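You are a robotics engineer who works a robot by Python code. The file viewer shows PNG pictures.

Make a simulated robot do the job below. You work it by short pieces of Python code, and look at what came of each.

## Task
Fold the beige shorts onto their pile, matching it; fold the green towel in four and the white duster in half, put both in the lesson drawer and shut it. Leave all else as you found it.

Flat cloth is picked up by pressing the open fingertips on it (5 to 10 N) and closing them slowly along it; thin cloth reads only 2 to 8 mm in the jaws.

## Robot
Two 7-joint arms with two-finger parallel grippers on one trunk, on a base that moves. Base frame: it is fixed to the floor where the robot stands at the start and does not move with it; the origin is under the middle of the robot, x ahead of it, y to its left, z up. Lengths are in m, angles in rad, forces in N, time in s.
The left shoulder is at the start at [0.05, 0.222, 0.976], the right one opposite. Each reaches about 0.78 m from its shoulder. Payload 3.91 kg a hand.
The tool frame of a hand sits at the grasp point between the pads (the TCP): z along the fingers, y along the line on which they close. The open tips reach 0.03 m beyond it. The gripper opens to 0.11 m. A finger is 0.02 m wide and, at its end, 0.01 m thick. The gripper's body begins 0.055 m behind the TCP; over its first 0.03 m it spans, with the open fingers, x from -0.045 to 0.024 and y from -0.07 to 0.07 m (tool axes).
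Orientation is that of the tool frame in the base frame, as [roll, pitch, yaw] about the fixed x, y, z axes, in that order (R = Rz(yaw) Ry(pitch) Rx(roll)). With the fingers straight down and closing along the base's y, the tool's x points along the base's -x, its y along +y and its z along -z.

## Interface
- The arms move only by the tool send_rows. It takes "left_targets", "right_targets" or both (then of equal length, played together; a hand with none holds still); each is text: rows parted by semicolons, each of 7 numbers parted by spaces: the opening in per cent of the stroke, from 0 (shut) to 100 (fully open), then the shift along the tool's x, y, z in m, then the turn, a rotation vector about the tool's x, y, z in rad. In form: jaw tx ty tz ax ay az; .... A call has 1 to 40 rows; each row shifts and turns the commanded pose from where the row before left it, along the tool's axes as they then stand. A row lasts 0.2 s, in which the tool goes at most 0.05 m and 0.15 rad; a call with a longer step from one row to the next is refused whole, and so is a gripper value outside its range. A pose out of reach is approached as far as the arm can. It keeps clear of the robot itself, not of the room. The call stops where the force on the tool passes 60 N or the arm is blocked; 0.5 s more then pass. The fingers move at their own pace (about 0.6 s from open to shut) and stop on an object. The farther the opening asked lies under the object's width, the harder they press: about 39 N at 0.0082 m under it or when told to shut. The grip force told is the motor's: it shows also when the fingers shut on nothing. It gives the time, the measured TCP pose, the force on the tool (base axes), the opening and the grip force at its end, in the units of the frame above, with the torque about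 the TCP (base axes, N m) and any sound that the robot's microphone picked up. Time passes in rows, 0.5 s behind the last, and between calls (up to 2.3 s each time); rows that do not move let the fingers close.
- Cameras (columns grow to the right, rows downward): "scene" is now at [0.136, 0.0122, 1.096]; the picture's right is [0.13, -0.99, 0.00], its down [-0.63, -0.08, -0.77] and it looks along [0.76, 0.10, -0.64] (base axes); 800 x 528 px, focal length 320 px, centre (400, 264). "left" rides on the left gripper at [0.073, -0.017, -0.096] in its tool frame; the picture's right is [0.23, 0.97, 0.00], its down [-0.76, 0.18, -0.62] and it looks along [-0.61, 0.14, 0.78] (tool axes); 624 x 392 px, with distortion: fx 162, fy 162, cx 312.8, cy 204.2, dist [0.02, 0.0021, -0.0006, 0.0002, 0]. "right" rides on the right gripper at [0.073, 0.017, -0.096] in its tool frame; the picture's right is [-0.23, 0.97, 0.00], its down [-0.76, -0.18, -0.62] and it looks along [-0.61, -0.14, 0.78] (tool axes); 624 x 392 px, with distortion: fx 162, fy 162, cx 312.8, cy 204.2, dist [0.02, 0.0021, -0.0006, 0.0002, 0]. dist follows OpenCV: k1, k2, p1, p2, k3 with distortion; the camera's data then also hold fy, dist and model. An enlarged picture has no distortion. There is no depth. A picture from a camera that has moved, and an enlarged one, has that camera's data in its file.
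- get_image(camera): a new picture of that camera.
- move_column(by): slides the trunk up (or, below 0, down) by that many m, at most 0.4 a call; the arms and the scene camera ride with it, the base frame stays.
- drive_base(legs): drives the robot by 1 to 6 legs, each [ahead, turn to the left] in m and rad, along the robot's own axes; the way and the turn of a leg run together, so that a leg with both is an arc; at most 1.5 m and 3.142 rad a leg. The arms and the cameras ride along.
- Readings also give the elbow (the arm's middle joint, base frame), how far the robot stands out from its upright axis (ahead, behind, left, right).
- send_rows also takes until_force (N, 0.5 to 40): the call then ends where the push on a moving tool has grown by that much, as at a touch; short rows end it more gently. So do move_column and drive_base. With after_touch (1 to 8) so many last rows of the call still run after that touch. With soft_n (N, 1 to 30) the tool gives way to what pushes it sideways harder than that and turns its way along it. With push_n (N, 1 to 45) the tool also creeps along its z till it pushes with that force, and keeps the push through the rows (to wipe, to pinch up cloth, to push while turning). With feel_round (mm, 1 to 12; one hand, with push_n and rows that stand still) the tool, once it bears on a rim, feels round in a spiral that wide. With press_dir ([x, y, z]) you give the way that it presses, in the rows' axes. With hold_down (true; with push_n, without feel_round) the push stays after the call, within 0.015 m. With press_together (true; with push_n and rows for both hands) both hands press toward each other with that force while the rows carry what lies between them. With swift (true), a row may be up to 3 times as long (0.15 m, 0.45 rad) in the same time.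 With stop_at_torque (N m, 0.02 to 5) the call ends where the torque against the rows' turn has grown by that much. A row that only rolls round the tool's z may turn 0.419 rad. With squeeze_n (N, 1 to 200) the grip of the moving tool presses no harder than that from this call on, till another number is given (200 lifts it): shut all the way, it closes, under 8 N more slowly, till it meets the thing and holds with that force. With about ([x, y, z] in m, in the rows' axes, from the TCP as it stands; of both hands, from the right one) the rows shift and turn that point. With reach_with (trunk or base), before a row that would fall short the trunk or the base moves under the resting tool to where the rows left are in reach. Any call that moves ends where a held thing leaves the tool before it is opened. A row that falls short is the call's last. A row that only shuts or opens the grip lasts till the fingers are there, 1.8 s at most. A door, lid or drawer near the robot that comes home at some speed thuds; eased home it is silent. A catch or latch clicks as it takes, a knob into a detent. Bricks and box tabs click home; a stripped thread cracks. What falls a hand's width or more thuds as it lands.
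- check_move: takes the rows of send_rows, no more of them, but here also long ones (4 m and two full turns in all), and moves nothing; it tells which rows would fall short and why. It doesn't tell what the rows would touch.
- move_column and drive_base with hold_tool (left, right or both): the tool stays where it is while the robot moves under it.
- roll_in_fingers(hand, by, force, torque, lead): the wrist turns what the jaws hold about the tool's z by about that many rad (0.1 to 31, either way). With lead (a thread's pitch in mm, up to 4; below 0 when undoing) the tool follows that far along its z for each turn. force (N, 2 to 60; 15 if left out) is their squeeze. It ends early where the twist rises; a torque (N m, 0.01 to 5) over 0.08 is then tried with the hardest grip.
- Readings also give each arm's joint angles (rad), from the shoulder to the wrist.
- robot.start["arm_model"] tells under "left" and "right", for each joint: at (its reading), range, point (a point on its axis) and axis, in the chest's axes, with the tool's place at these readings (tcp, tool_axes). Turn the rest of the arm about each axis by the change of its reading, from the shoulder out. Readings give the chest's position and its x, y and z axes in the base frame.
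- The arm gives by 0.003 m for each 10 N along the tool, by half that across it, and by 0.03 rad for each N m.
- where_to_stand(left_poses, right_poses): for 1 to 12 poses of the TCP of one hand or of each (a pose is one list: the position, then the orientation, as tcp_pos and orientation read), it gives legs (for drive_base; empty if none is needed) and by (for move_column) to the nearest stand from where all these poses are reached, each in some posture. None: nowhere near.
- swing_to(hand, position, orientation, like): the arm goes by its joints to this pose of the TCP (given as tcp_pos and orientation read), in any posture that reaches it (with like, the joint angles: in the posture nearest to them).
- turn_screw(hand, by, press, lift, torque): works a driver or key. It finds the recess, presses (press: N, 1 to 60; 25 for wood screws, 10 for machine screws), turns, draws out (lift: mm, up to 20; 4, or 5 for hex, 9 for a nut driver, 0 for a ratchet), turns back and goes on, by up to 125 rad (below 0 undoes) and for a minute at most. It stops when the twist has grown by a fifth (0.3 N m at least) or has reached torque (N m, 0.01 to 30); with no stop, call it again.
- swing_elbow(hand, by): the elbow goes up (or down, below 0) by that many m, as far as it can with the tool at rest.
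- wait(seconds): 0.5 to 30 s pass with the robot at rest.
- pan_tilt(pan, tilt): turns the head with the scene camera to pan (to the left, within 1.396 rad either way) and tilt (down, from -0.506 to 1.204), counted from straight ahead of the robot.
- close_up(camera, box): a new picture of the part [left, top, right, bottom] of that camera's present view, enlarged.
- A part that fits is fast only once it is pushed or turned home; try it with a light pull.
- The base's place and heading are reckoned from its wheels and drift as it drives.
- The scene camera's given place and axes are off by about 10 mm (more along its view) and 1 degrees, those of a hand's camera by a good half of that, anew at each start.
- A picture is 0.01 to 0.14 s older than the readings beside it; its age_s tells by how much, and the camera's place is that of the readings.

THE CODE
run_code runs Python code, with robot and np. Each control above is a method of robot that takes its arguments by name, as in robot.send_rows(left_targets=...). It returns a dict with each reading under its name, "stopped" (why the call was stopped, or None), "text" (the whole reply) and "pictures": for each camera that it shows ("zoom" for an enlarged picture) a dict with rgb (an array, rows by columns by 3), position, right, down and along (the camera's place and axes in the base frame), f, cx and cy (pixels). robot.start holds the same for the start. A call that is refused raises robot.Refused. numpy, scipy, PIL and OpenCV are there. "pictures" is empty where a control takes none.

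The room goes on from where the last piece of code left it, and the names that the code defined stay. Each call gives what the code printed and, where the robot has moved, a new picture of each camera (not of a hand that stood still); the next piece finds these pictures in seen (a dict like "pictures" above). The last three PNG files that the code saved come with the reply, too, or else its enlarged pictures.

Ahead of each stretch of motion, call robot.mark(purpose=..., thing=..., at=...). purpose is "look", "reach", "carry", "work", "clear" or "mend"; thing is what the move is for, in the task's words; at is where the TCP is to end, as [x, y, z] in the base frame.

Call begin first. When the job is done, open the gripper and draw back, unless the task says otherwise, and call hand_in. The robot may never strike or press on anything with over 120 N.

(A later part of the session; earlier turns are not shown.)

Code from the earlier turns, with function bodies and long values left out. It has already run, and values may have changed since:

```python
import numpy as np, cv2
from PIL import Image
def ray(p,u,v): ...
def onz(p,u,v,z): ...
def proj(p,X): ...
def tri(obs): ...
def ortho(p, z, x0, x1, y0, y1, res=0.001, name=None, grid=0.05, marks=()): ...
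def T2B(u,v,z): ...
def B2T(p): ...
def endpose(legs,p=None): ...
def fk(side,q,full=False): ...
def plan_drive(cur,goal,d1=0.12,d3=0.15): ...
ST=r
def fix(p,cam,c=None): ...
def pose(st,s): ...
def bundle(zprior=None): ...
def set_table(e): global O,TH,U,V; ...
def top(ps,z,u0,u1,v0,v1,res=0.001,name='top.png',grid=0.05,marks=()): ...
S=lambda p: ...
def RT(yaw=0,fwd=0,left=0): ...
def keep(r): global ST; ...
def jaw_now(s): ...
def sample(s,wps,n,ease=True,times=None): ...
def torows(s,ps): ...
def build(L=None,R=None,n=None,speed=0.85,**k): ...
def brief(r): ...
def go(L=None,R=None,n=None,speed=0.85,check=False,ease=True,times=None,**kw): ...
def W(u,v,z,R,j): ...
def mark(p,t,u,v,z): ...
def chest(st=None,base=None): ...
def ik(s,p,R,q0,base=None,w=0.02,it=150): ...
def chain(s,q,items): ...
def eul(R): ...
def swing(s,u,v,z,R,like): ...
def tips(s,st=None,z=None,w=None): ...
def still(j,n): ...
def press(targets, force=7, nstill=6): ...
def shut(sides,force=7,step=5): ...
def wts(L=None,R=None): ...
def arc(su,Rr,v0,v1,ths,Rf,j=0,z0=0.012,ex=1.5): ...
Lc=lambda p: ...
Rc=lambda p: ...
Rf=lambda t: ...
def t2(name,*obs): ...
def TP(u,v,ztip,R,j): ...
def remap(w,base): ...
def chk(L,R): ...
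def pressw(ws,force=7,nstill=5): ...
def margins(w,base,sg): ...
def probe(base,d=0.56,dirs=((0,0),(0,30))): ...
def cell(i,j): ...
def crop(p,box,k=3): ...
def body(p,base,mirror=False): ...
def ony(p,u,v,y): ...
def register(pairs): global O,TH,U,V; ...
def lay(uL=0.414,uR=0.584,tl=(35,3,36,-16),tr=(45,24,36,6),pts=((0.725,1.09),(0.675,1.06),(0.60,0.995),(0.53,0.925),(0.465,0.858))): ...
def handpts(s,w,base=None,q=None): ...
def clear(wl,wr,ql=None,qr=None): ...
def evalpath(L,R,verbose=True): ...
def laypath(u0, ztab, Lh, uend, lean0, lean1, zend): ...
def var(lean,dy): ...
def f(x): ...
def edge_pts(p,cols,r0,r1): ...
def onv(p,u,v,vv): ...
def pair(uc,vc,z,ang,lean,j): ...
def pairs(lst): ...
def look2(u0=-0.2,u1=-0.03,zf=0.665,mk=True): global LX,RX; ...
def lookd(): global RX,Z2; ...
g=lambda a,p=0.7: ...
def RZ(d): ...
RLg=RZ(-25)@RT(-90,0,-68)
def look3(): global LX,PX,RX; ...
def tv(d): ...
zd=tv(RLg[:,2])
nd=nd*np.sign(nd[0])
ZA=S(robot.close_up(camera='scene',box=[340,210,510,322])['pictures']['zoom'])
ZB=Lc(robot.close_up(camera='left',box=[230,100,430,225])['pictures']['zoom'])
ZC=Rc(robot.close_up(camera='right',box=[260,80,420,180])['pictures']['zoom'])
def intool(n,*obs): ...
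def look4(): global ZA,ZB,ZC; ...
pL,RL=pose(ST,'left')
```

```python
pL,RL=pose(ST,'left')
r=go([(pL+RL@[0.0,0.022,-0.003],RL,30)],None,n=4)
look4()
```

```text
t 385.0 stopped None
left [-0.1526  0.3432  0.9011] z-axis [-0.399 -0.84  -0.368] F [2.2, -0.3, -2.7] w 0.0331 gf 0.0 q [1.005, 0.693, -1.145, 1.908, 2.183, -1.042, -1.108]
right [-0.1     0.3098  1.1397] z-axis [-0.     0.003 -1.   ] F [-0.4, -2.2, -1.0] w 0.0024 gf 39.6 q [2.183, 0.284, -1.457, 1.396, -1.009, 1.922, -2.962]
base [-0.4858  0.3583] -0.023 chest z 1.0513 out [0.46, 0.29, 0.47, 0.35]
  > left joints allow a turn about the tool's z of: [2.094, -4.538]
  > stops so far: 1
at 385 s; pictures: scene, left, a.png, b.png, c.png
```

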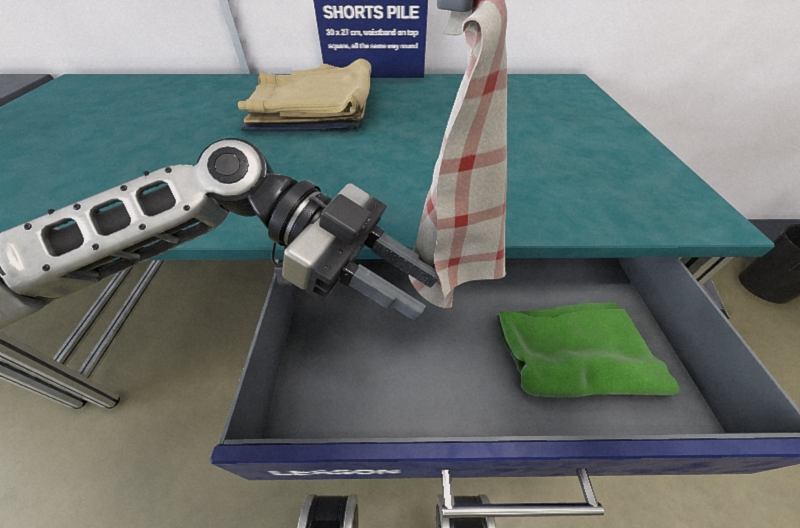

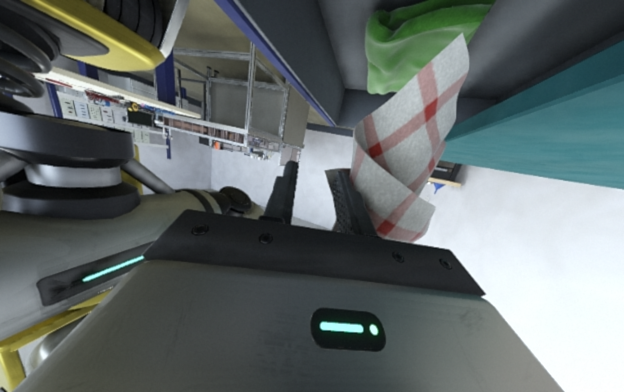

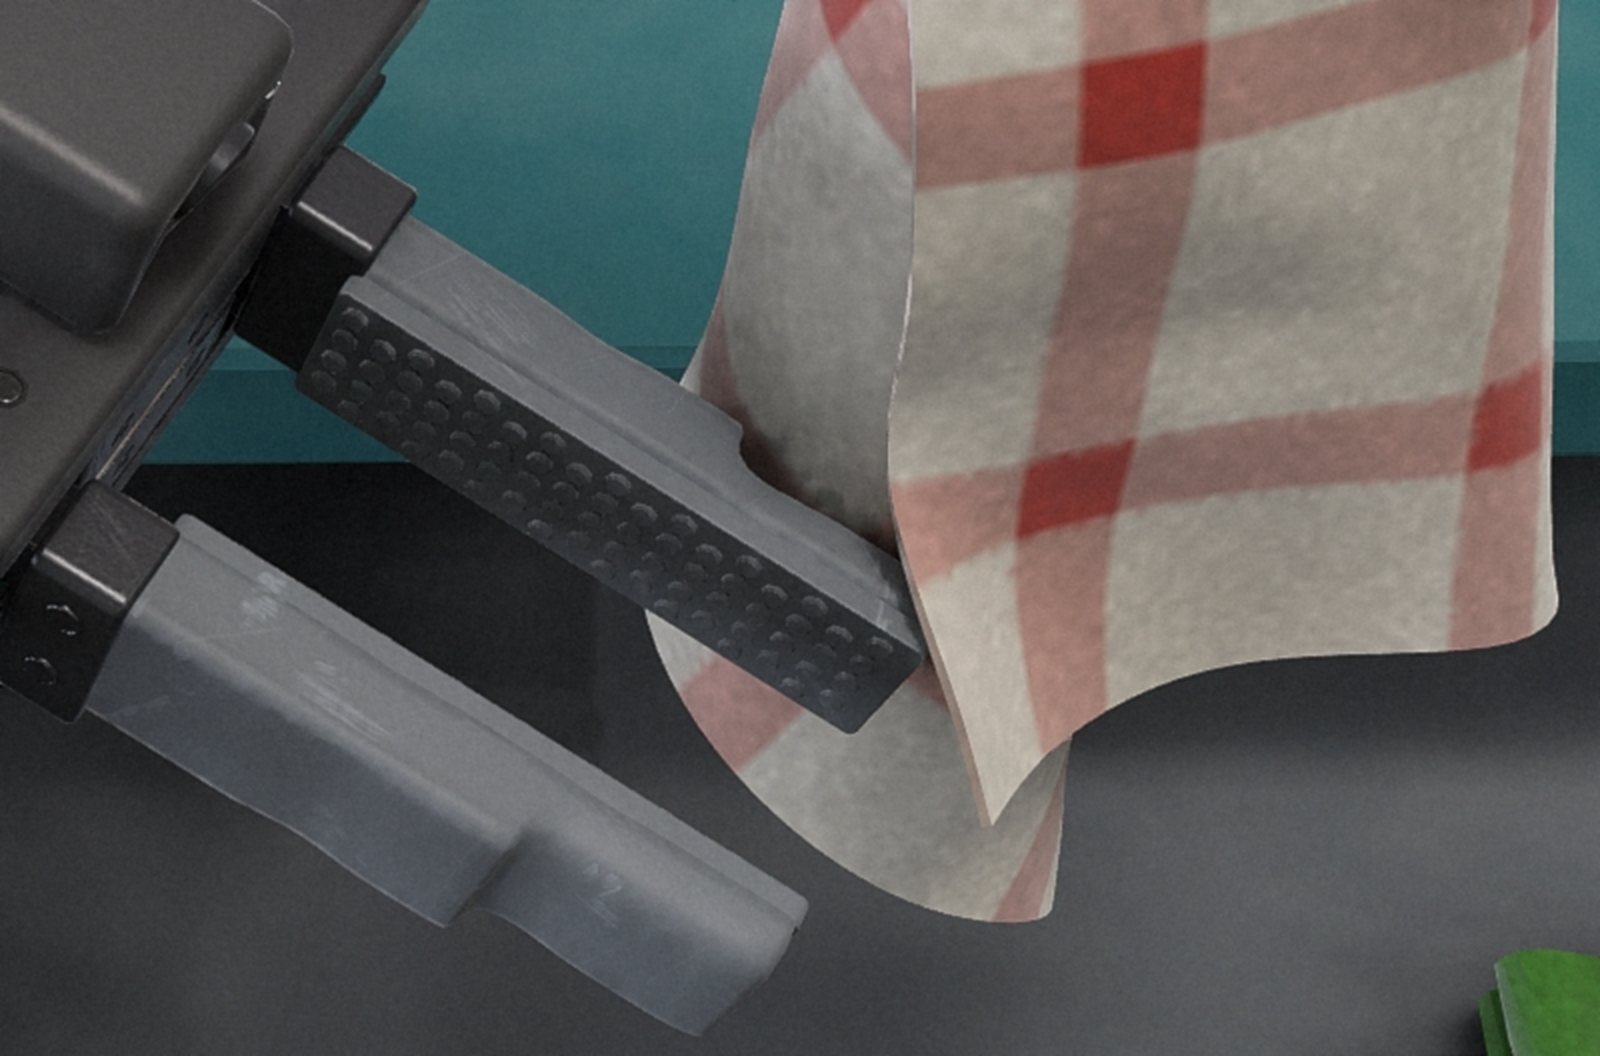

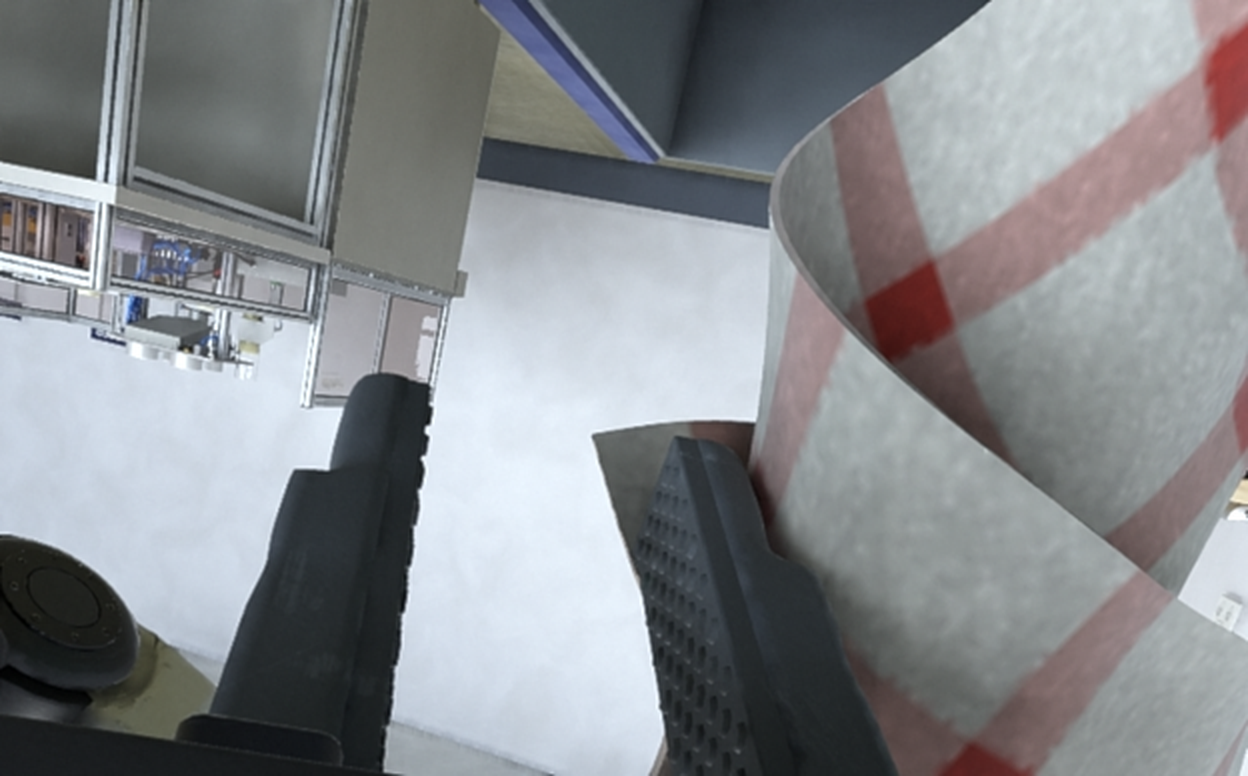

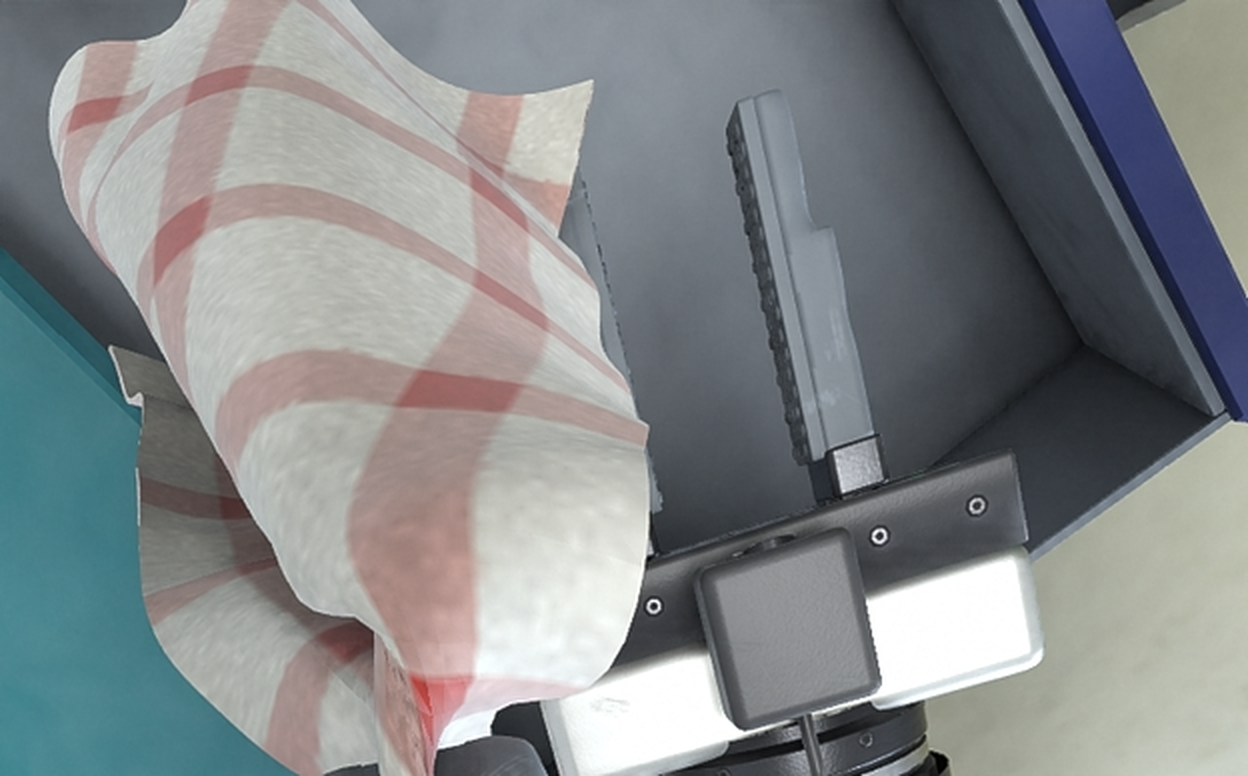

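```python
pL,RL=pose(ST,'left')
E2=np.array([-0.140,0.328,0.985])
pre2=E2+(0.005-0.0165)*nd-0.028*zd
mark('mend','white duster',*(pre2-0.03*zd))
r=go([(pL+RL@[0.0,-0.003,-0.042],RLg,30),TP(*(pre2-0.006*zd-[0,0,0.04]),RLg,30),TP(*pre2,RLg,30)],None,n=8)
def look5(box=[340,110,540,242]):
    global ZA,ZB,ZC
    ZA=S(robot.close_up(camera='scene',box=box)['pictures']['zoom'])
    Image.fromarray(ZA['rgb']).resize((1600,1056),Image.LANCZOS).save('a.png')
    ZB=Lc(robot.close_up(camera='left',box=[230,100,430,225])['pictures']['zoom'])
    Image.fromarray(ZB['rgb']).resize((1248,776),Image.LANCZOS).save('b.png')
    ZC=Rc(robot.close_up(camera='right',box=[260,80,420,180])['pictures']['zoom'])
    Image.fromarray(ZC['rgb']).resize((1248,776),Image.LANCZOS).save('c.png')
r=keep(robot.wait(seconds=1.0));look5([330,130,540,269])
```

```text
t 387.3 stopped None
left [-0.1288  0.3807  1.0066] z-axis [-0.387 -0.84  -0.381] F [0.1, 2.8, -3.7] w 0.0331 gf 0.1 q [1.197, 0.745, -1.002, 1.874, 2.337, -1.206, -0.963]
right [-0.1001  0.3099  1.1395] z-axis [-0.     0.003 -1.   ] F [-0.5, -1.8, -0.6] w 0.0024 gf 39.1 q [2.182, 0.286, -1.459, 1.4, -1.011, 1.918, -2.962]
base [-0.4858  0.3583] -0.023 chest z 1.0522 out [0.48, 0.29, 0.48, 0.35]
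  > left joints allow a turn about the tool's z of: [2.269, -4.363]
  > stops so far: 1
at 391 s; pictures: scene, left, a.png, b.png, c.png
```

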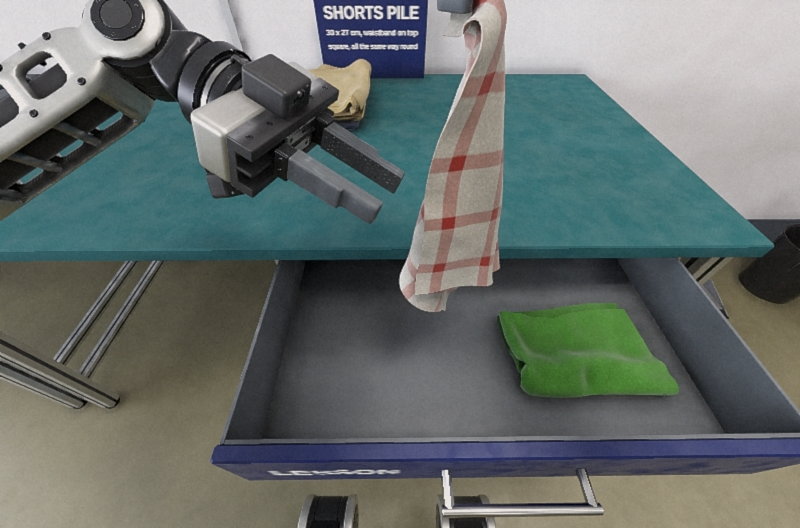

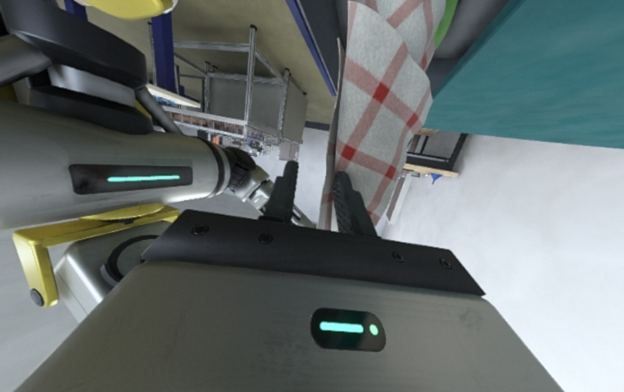

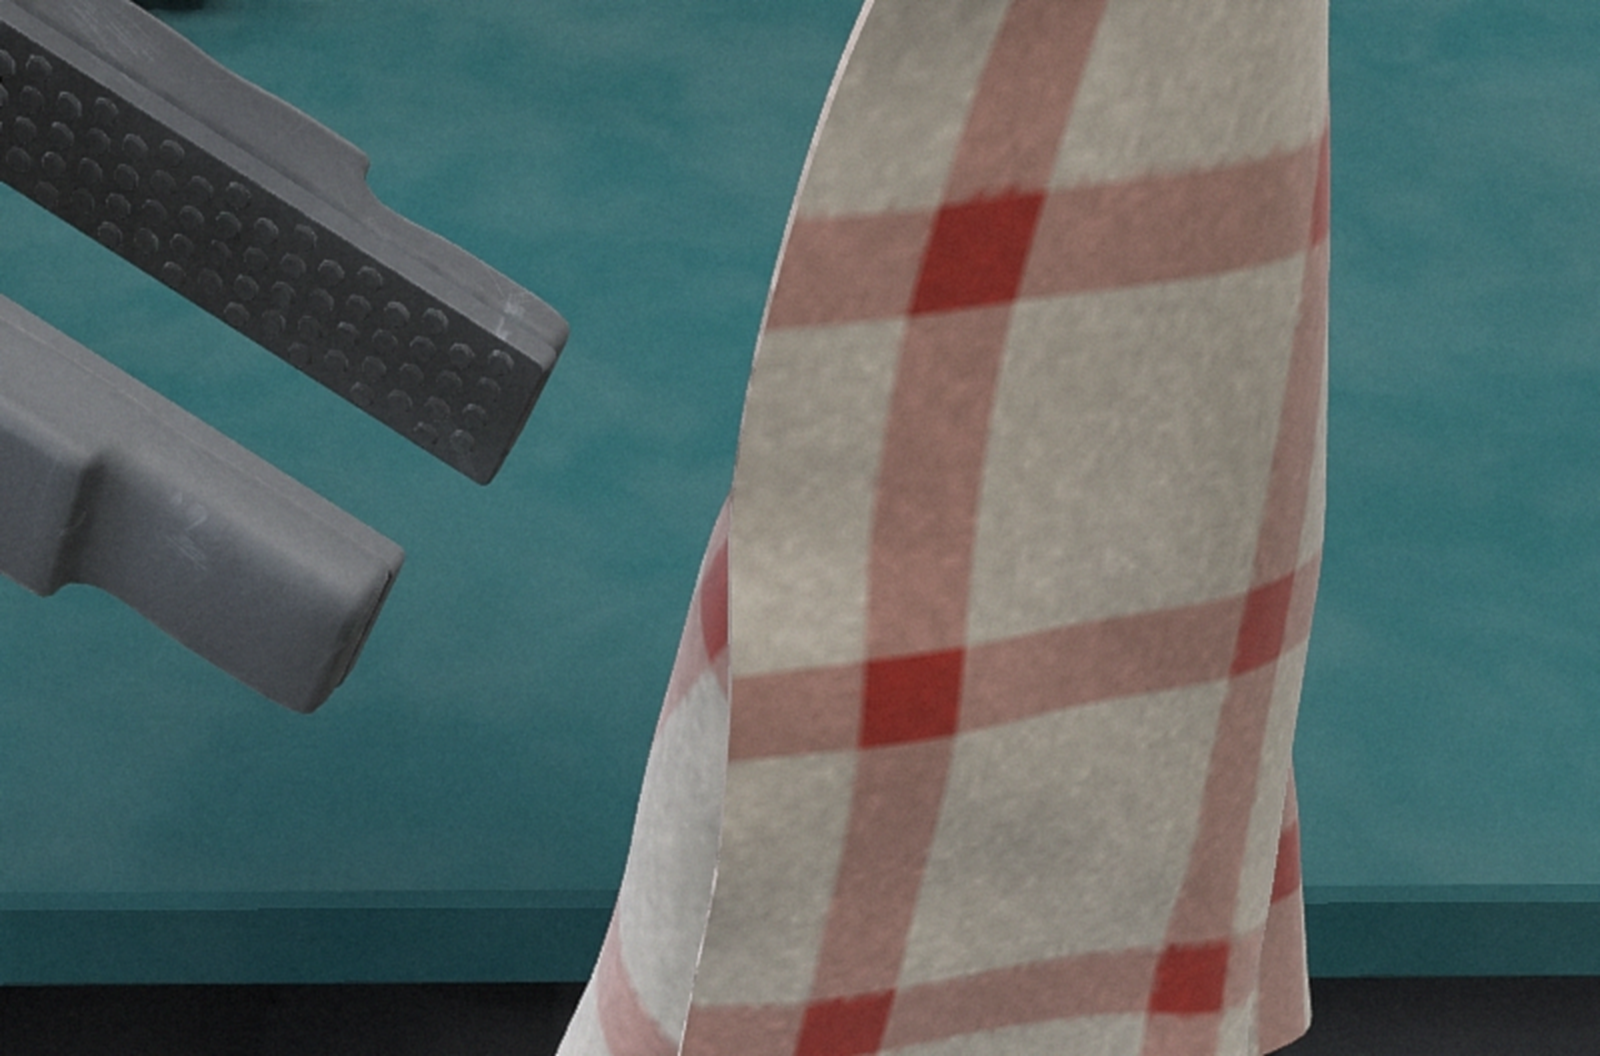

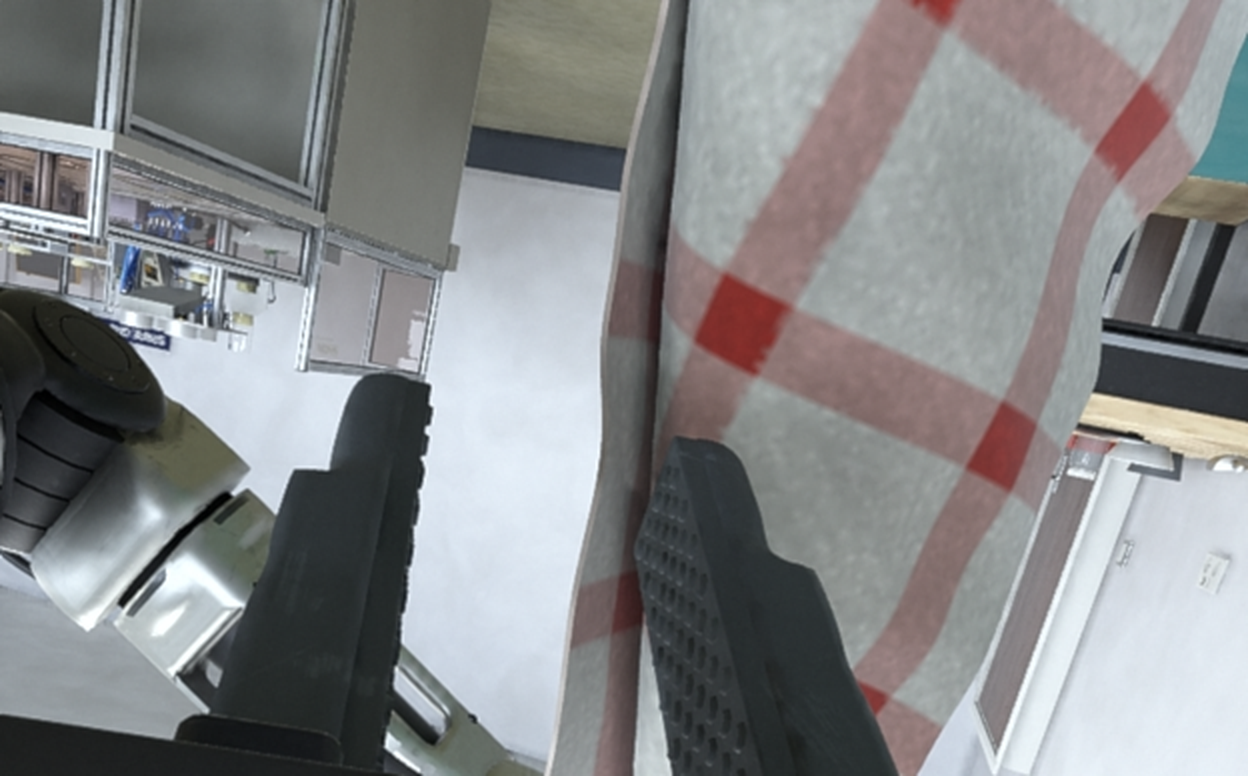

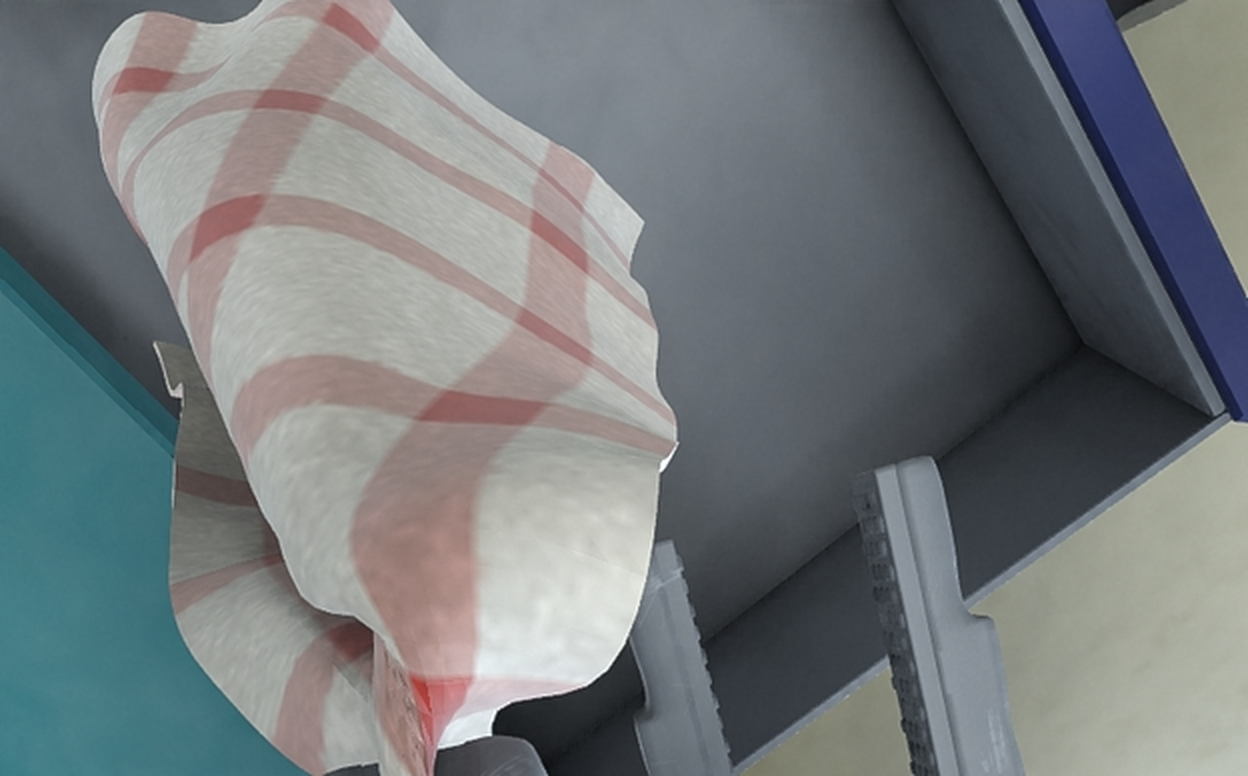

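```python
pL,RL=pose(ST,'left')
intool('stripe2 edge',(ZA,730/2,720/2),(ZB,610/2,298/2))
intool('stripe3 edge',(ZA,782/2,272/2),(ZB,573/2,615/2))
intool('x31',(ZA,975/2,252/2),(ZB,628/2,600/2))
intool('nose x',(ZA,716/2,610/2),(ZB,742/2,322/2))
intool('inner tip low',(ZA,487/2,486/2),(ZB,675/2,437/2))
o=np.array(ZB['position'])
for px,py in [(658,380),(650,470),(640,640),(636,760)]:
    d=ray(ZB,px/2,py/2);d/=np.linalg.norm(d);ot=RL.T@(o-pL);dt=RL.T@d
    print((px,py),[np.round(ot+dt*(zz-ot[2])/dt[2],4) for zz in (0.07,0.08,0.09)])
```

```text
stripe2 edge [0.0145 0.0129 0.0672] [-0.1406  0.3239  0.9672] 4.6
stripe3 edge [-0.0364  0.0194  0.0463] [-0.1349  0.3213  1.0223] 8.2
x31 [-0.0416  0.0328  0.062 ] [-0.1297  0.3007  1.0212] 8.3
nose x [0.0188 0.0328 0.059 ] [-0.1187  0.3239  0.9665] 2.4
inner tip low [0.0109 0.0206 0.0284] [-0.1192  0.3521  0.9853] 3.8
(658, 380) [array([0.0023, 0.025 , 0.07  ]), array([-0.0017,  0.0274,  0.08  ]), array([-0.0058,  0.0298,  0.09  ])]
(650, 470) [array([-0.0152,  0.0292,  0.07  ]), array([-0.0203,  0.0318,  0.08  ]), array([-0.0254,  0.0345,  0.09  ])]
(640, 640) [array([-0.0549,  0.0397,  0.07  ]), array([-0.0623,  0.043 ,  0.08  ]), array([-0.0697,  0.0462,  0.09  ])]
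(636, 760) [array([-0.0898,  0.0497,  0.07  ]), array([-0.0993,  0.0536,  0.08  ]), array([-0.1087,  0.0574,  0.09  ])]
at 391 s; pictures: none, as the robot has not moved
```

```python
r=go([(pL+RL@[-0.036,0.007,0.002],RL,30),(pL+RL@[-0.042,0.008,0.033],RL,30)],None,n=7)
look5([370,100,560,225])
```

```text
t 393.2 stopped None
left [-0.1409  0.3359  1.0328] z-axis [-0.387 -0.84  -0.379] F [1.0, 0.6, -2.0] w 0.0331 gf 0.3 q [1.29, 0.63, -1.04, 1.883, 2.293, -1.122, -0.834]
right [-0.1001  0.31    1.1395] z-axis [-0.     0.003 -1.   ] F [-0.5, -1.9, -0.6] w 0.0024 gf 39.0 q [2.182, 0.286, -1.459, 1.4, -1.011, 1.918, -2.962]
base [-0.4858  0.3583] -0.023 chest z 1.0524 out [0.47, 0.29, 0.45, 0.35]
  > left joints allow a turn about the tool's z of: [2.443, -4.189]
  > stops so far: 1
at 396 s; pictures: scene, left, a.png, b.png, c.png
```

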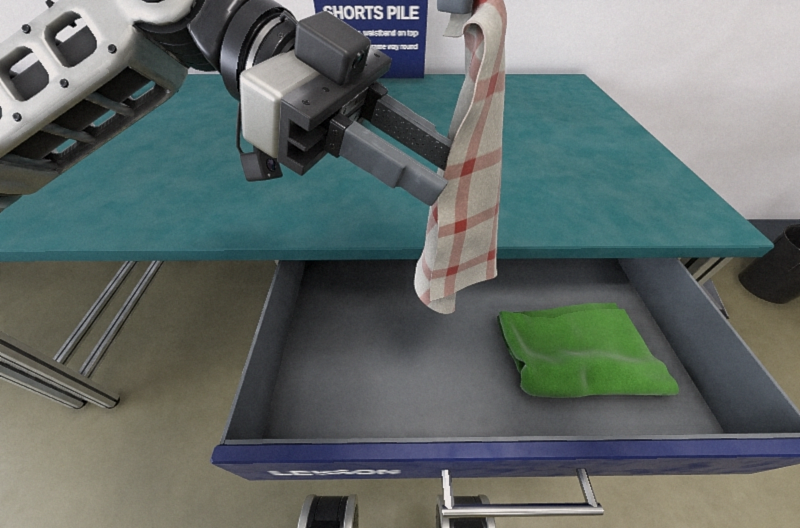

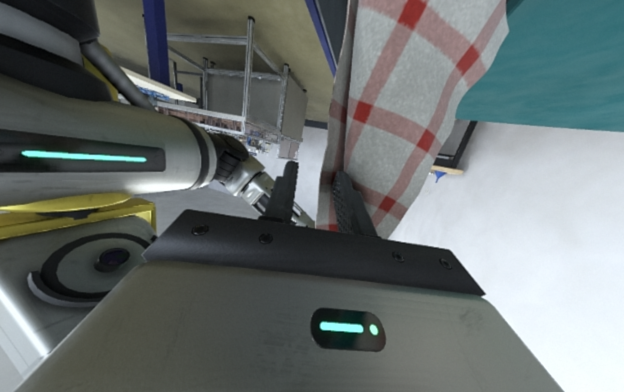

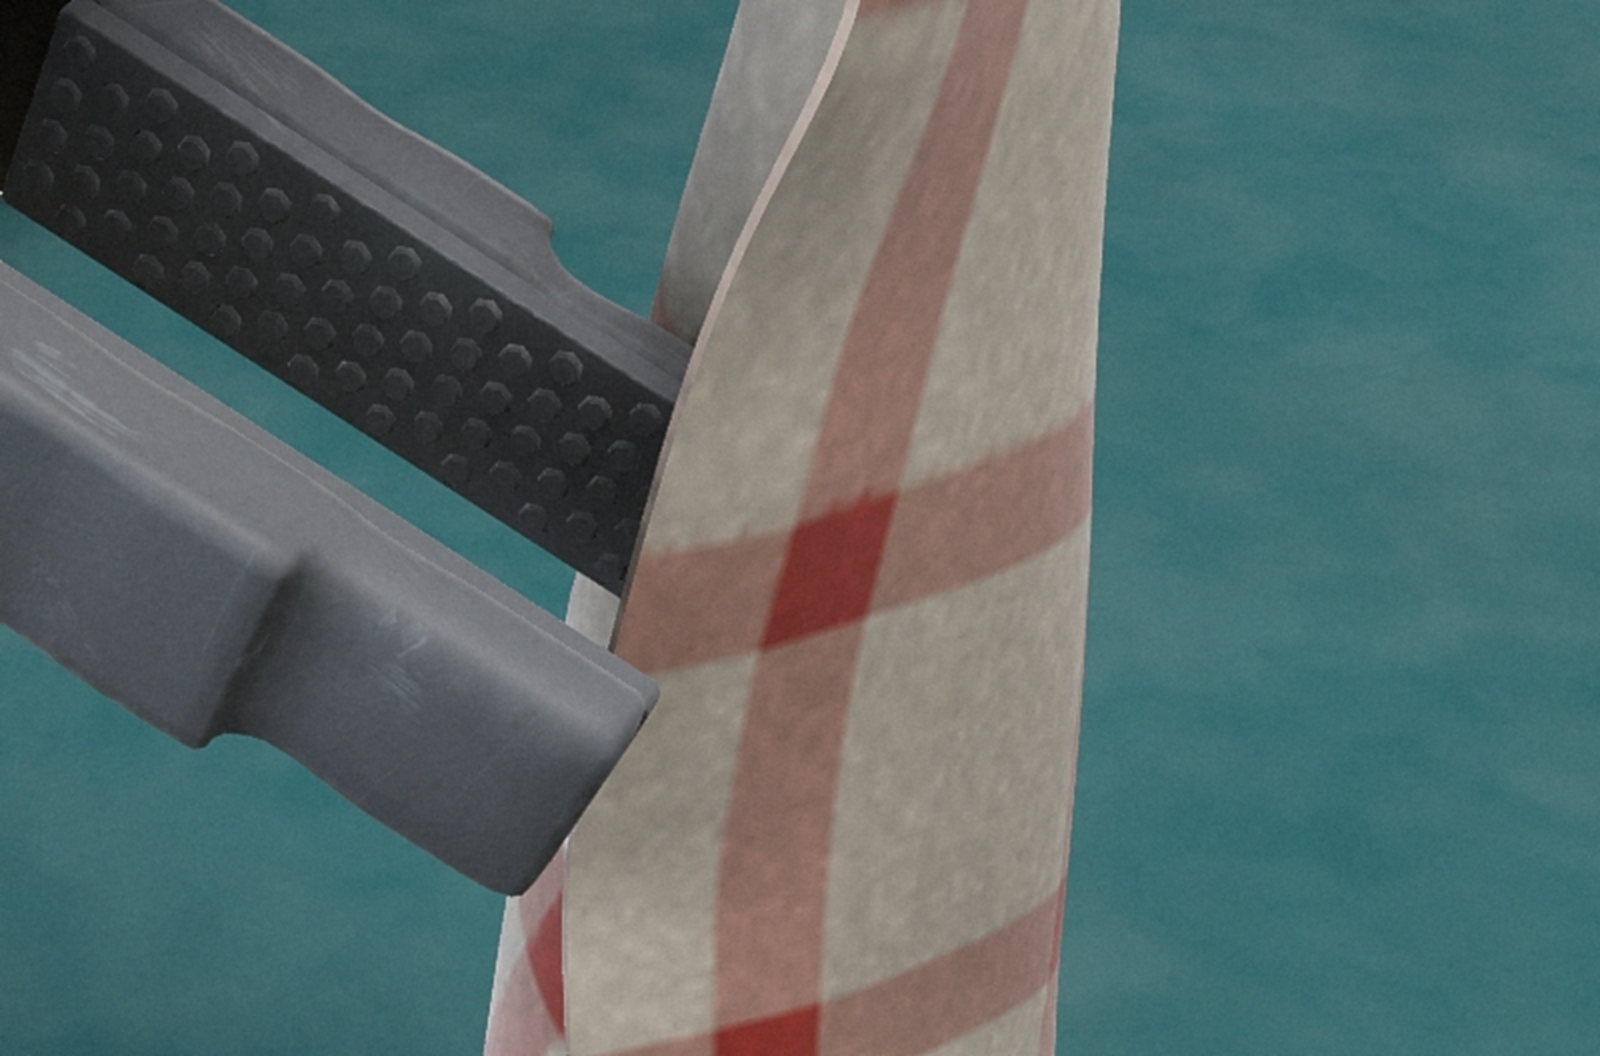

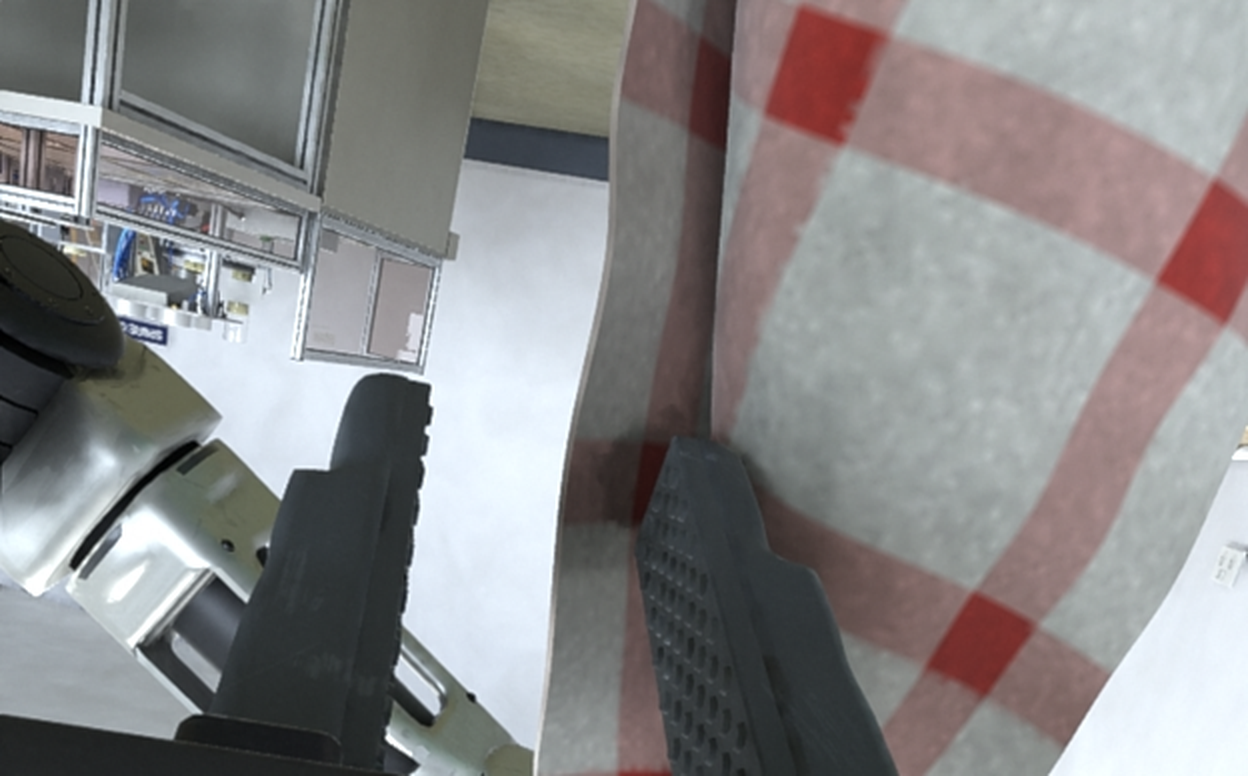

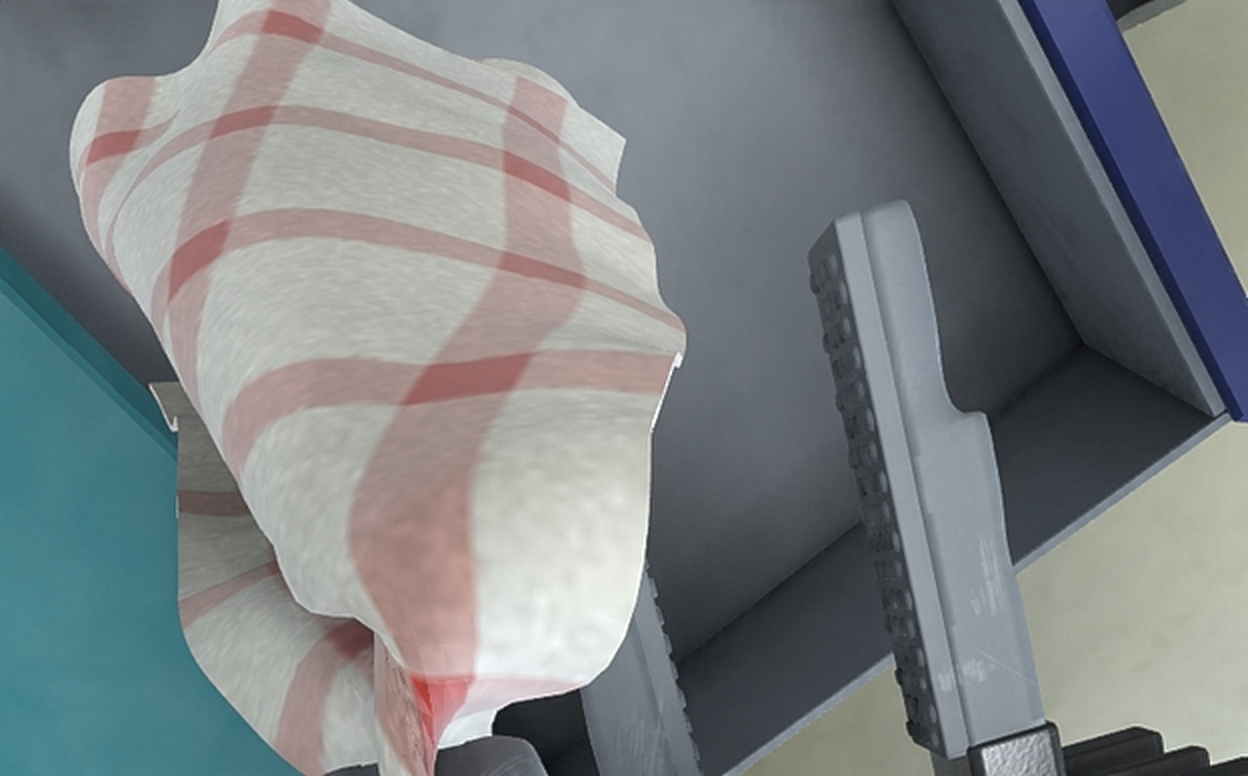

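```python
pL,RL=pose(ST,'left')
intool('stripe3 edge',(ZA,628/2,610/2),(ZB,565/2,485/2))
intool('x31',(ZA,830/2,572/2),(ZB,660/2,480/2))
zd=tv(RLg[:,2]);nd=tv(RLg[:,1])
def tipat(P,j): return TP(*(np.array(P)-(j*0.0011/2+0.003)*nd),RLg,j)   # P: inner pad's tip
P0=B2T(pL+RL@[0,0.0195,0.03]);print(P0)
mark('mend','white duster',-0.15,0.33,0.90)
r=go([tipat([-0.139,0.300,0.995],13),tipat([-0.147,0.297,0.95],13)],None,n=7)
look5([360,170,550,295])
```

```text
stripe3 edge [0.0016 0.0074 0.0242] [-0.1434  0.3131  1.0222] 9.2
x31 [-0.0019  0.024   0.0383] [-0.1343  0.293   1.0202] 9.4
[-0.1349  0.3025  1.0215]
t 397.9 stopped None
left [-0.1448  0.3263  0.961 ] z-axis [-0.391 -0.841 -0.374] F [1.9, 0.6, 0.0] w 0.0142 gf 0.0 q [1.15, 0.634, -1.119, 1.901, 2.213, -1.052, -0.951]
right [-0.1001  0.3099  1.1396] z-axis [-0.     0.003 -1.   ] F [-0.5, -1.8, -0.6] w 0.0024 gf 38.8 q [2.182, 0.284, -1.457, 1.396, -1.009, 1.92, -2.962]
base [-0.4858  0.3583] -0.023 chest z 1.0515 out [0.47, 0.29, 0.45, 0.35]
  > left joints allow a turn about the tool's z of: [2.269, -4.363]
  > stops so far: 1
at 399 s; pictures: scene, left, a.png, b.png, c.png
```

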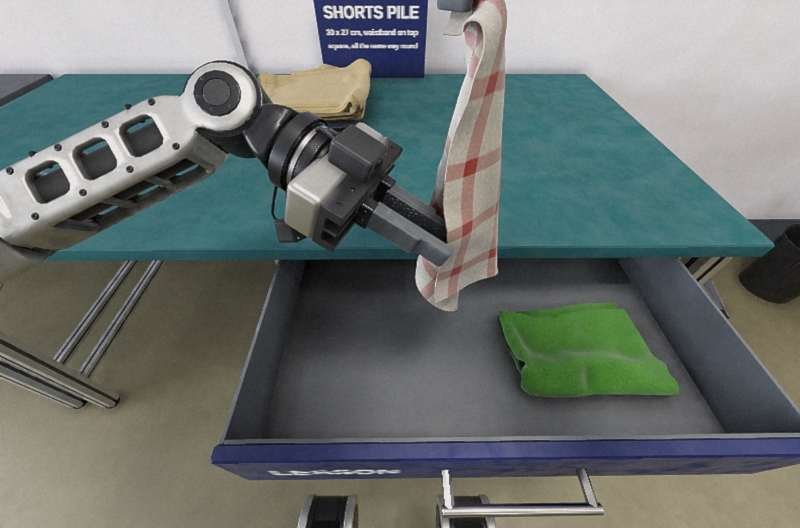

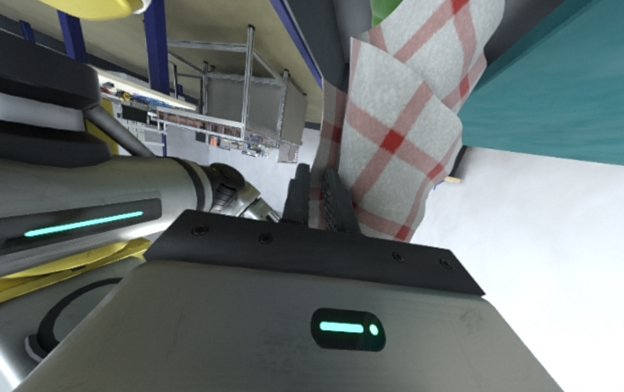

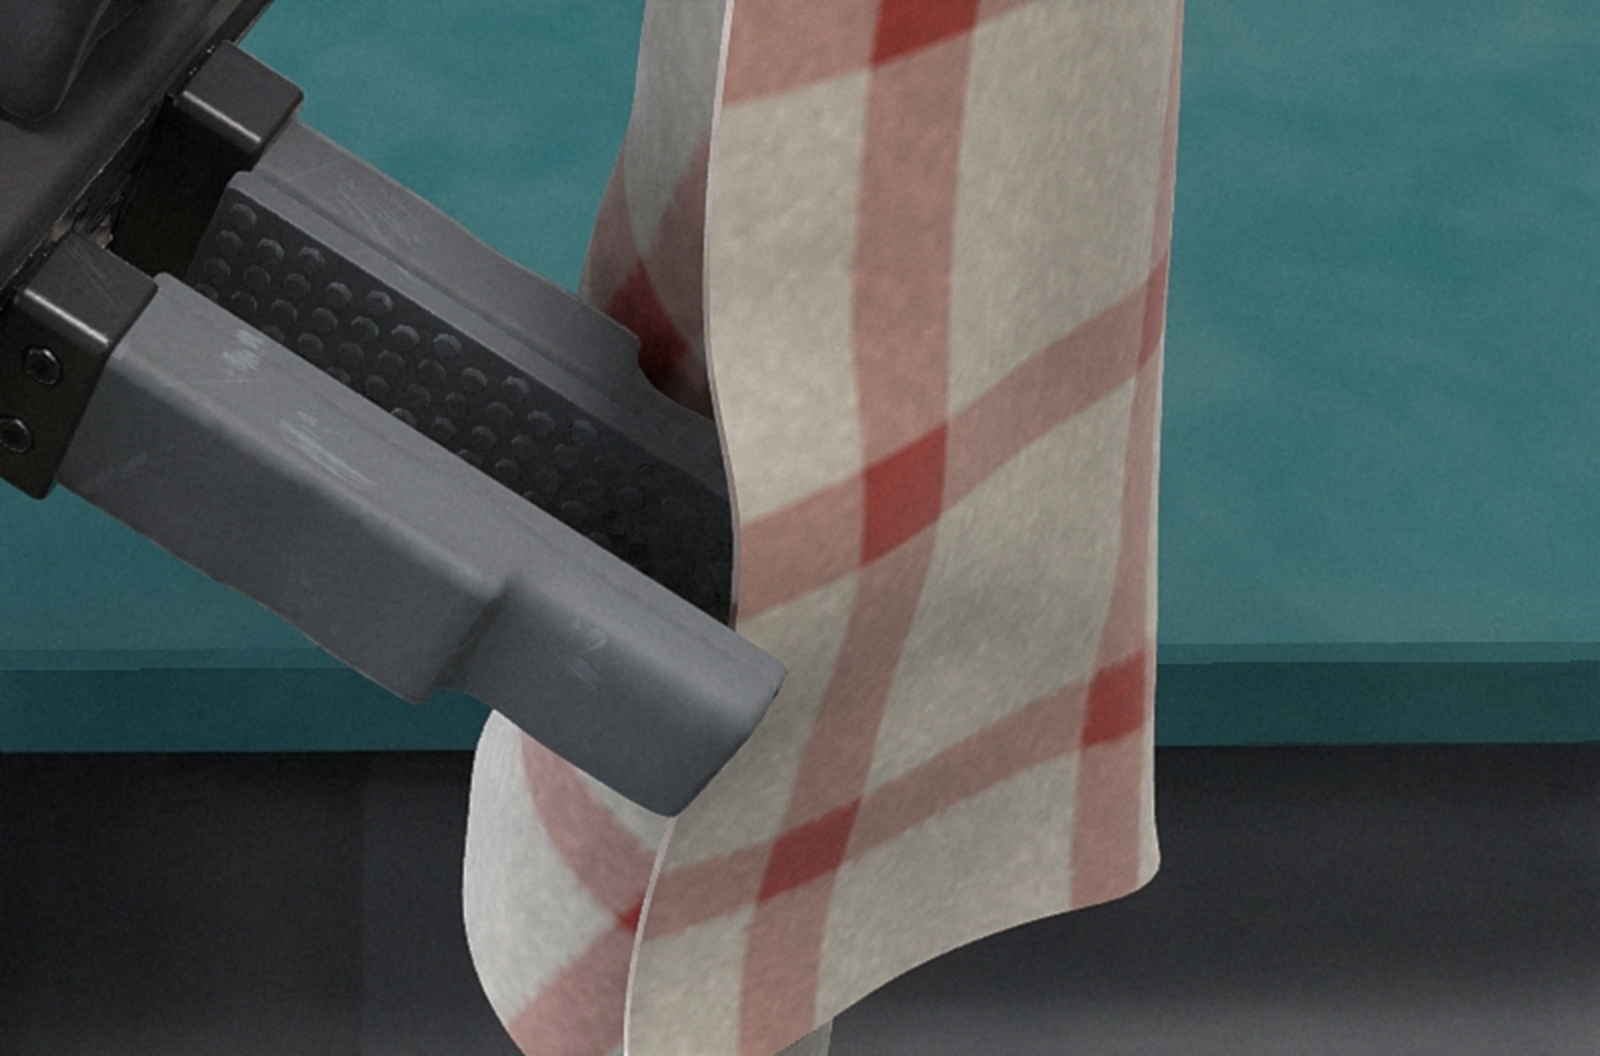

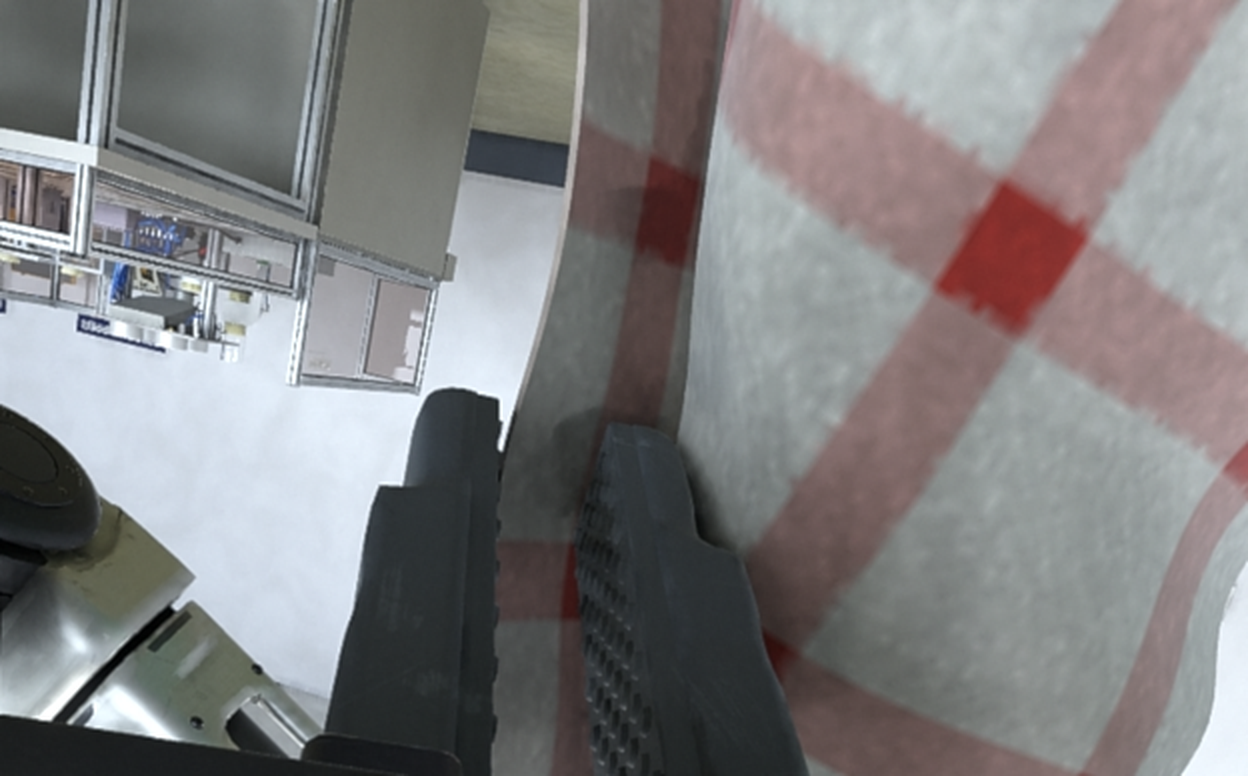

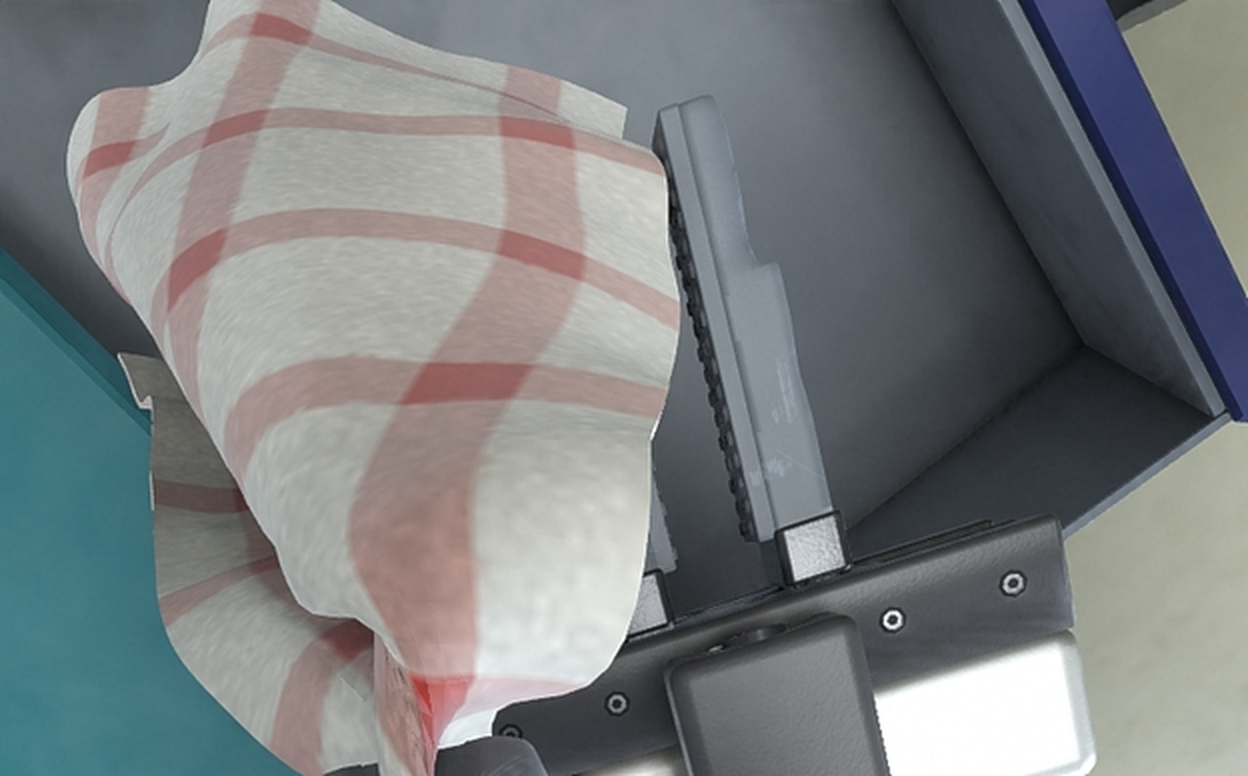

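```python
def tipat2(P,j,yaw):
    R=RZ(yaw)@RT(-90,0,-68);n=tv(R[:,1])
    return TP(*(np.array(P)-(j*0.0011/2+0.003)*n),R,j)
path=[tipat2([-0.149,0.298,0.93],15,-8),tipat2([-0.150,0.301,0.897],15,10)]
r=go(path,None,n=8,check=True)
if 'every row' in r['text']:
    r=go(path,None,n=8)
    look5([360,210,550,335])
```

```text
8 rows: every row is in reach
t 400.6 stopped None
left [-0.1659  0.3267  0.9085] z-axis [ 0.163 -0.913 -0.374] F [1.8, 0.5, 1.1] w 0.0172 gf 0.0 q [1.061, 0.845, -1.344, 2.37, 1.04, -0.513, 0.188]
right [-0.0999  0.3097  1.1395] z-axis [-0.     0.003 -1.   ] F [-0.1, -1.4, -0.5] w 0.0024 gf 38.7 q [2.182, 0.286, -1.457, 1.396, -1.009, 1.92, -2.962]
base [-0.4858  0.3583] -0.023 chest z 1.0515 out [0.45, 0.29, 0.5, 0.35]
  > left joints allow a turn about the tool's z of: [5.76, -3.491]
  > stops so far: 1
at 401 s; pictures: scene, left, a.png, b.png, c.png
```

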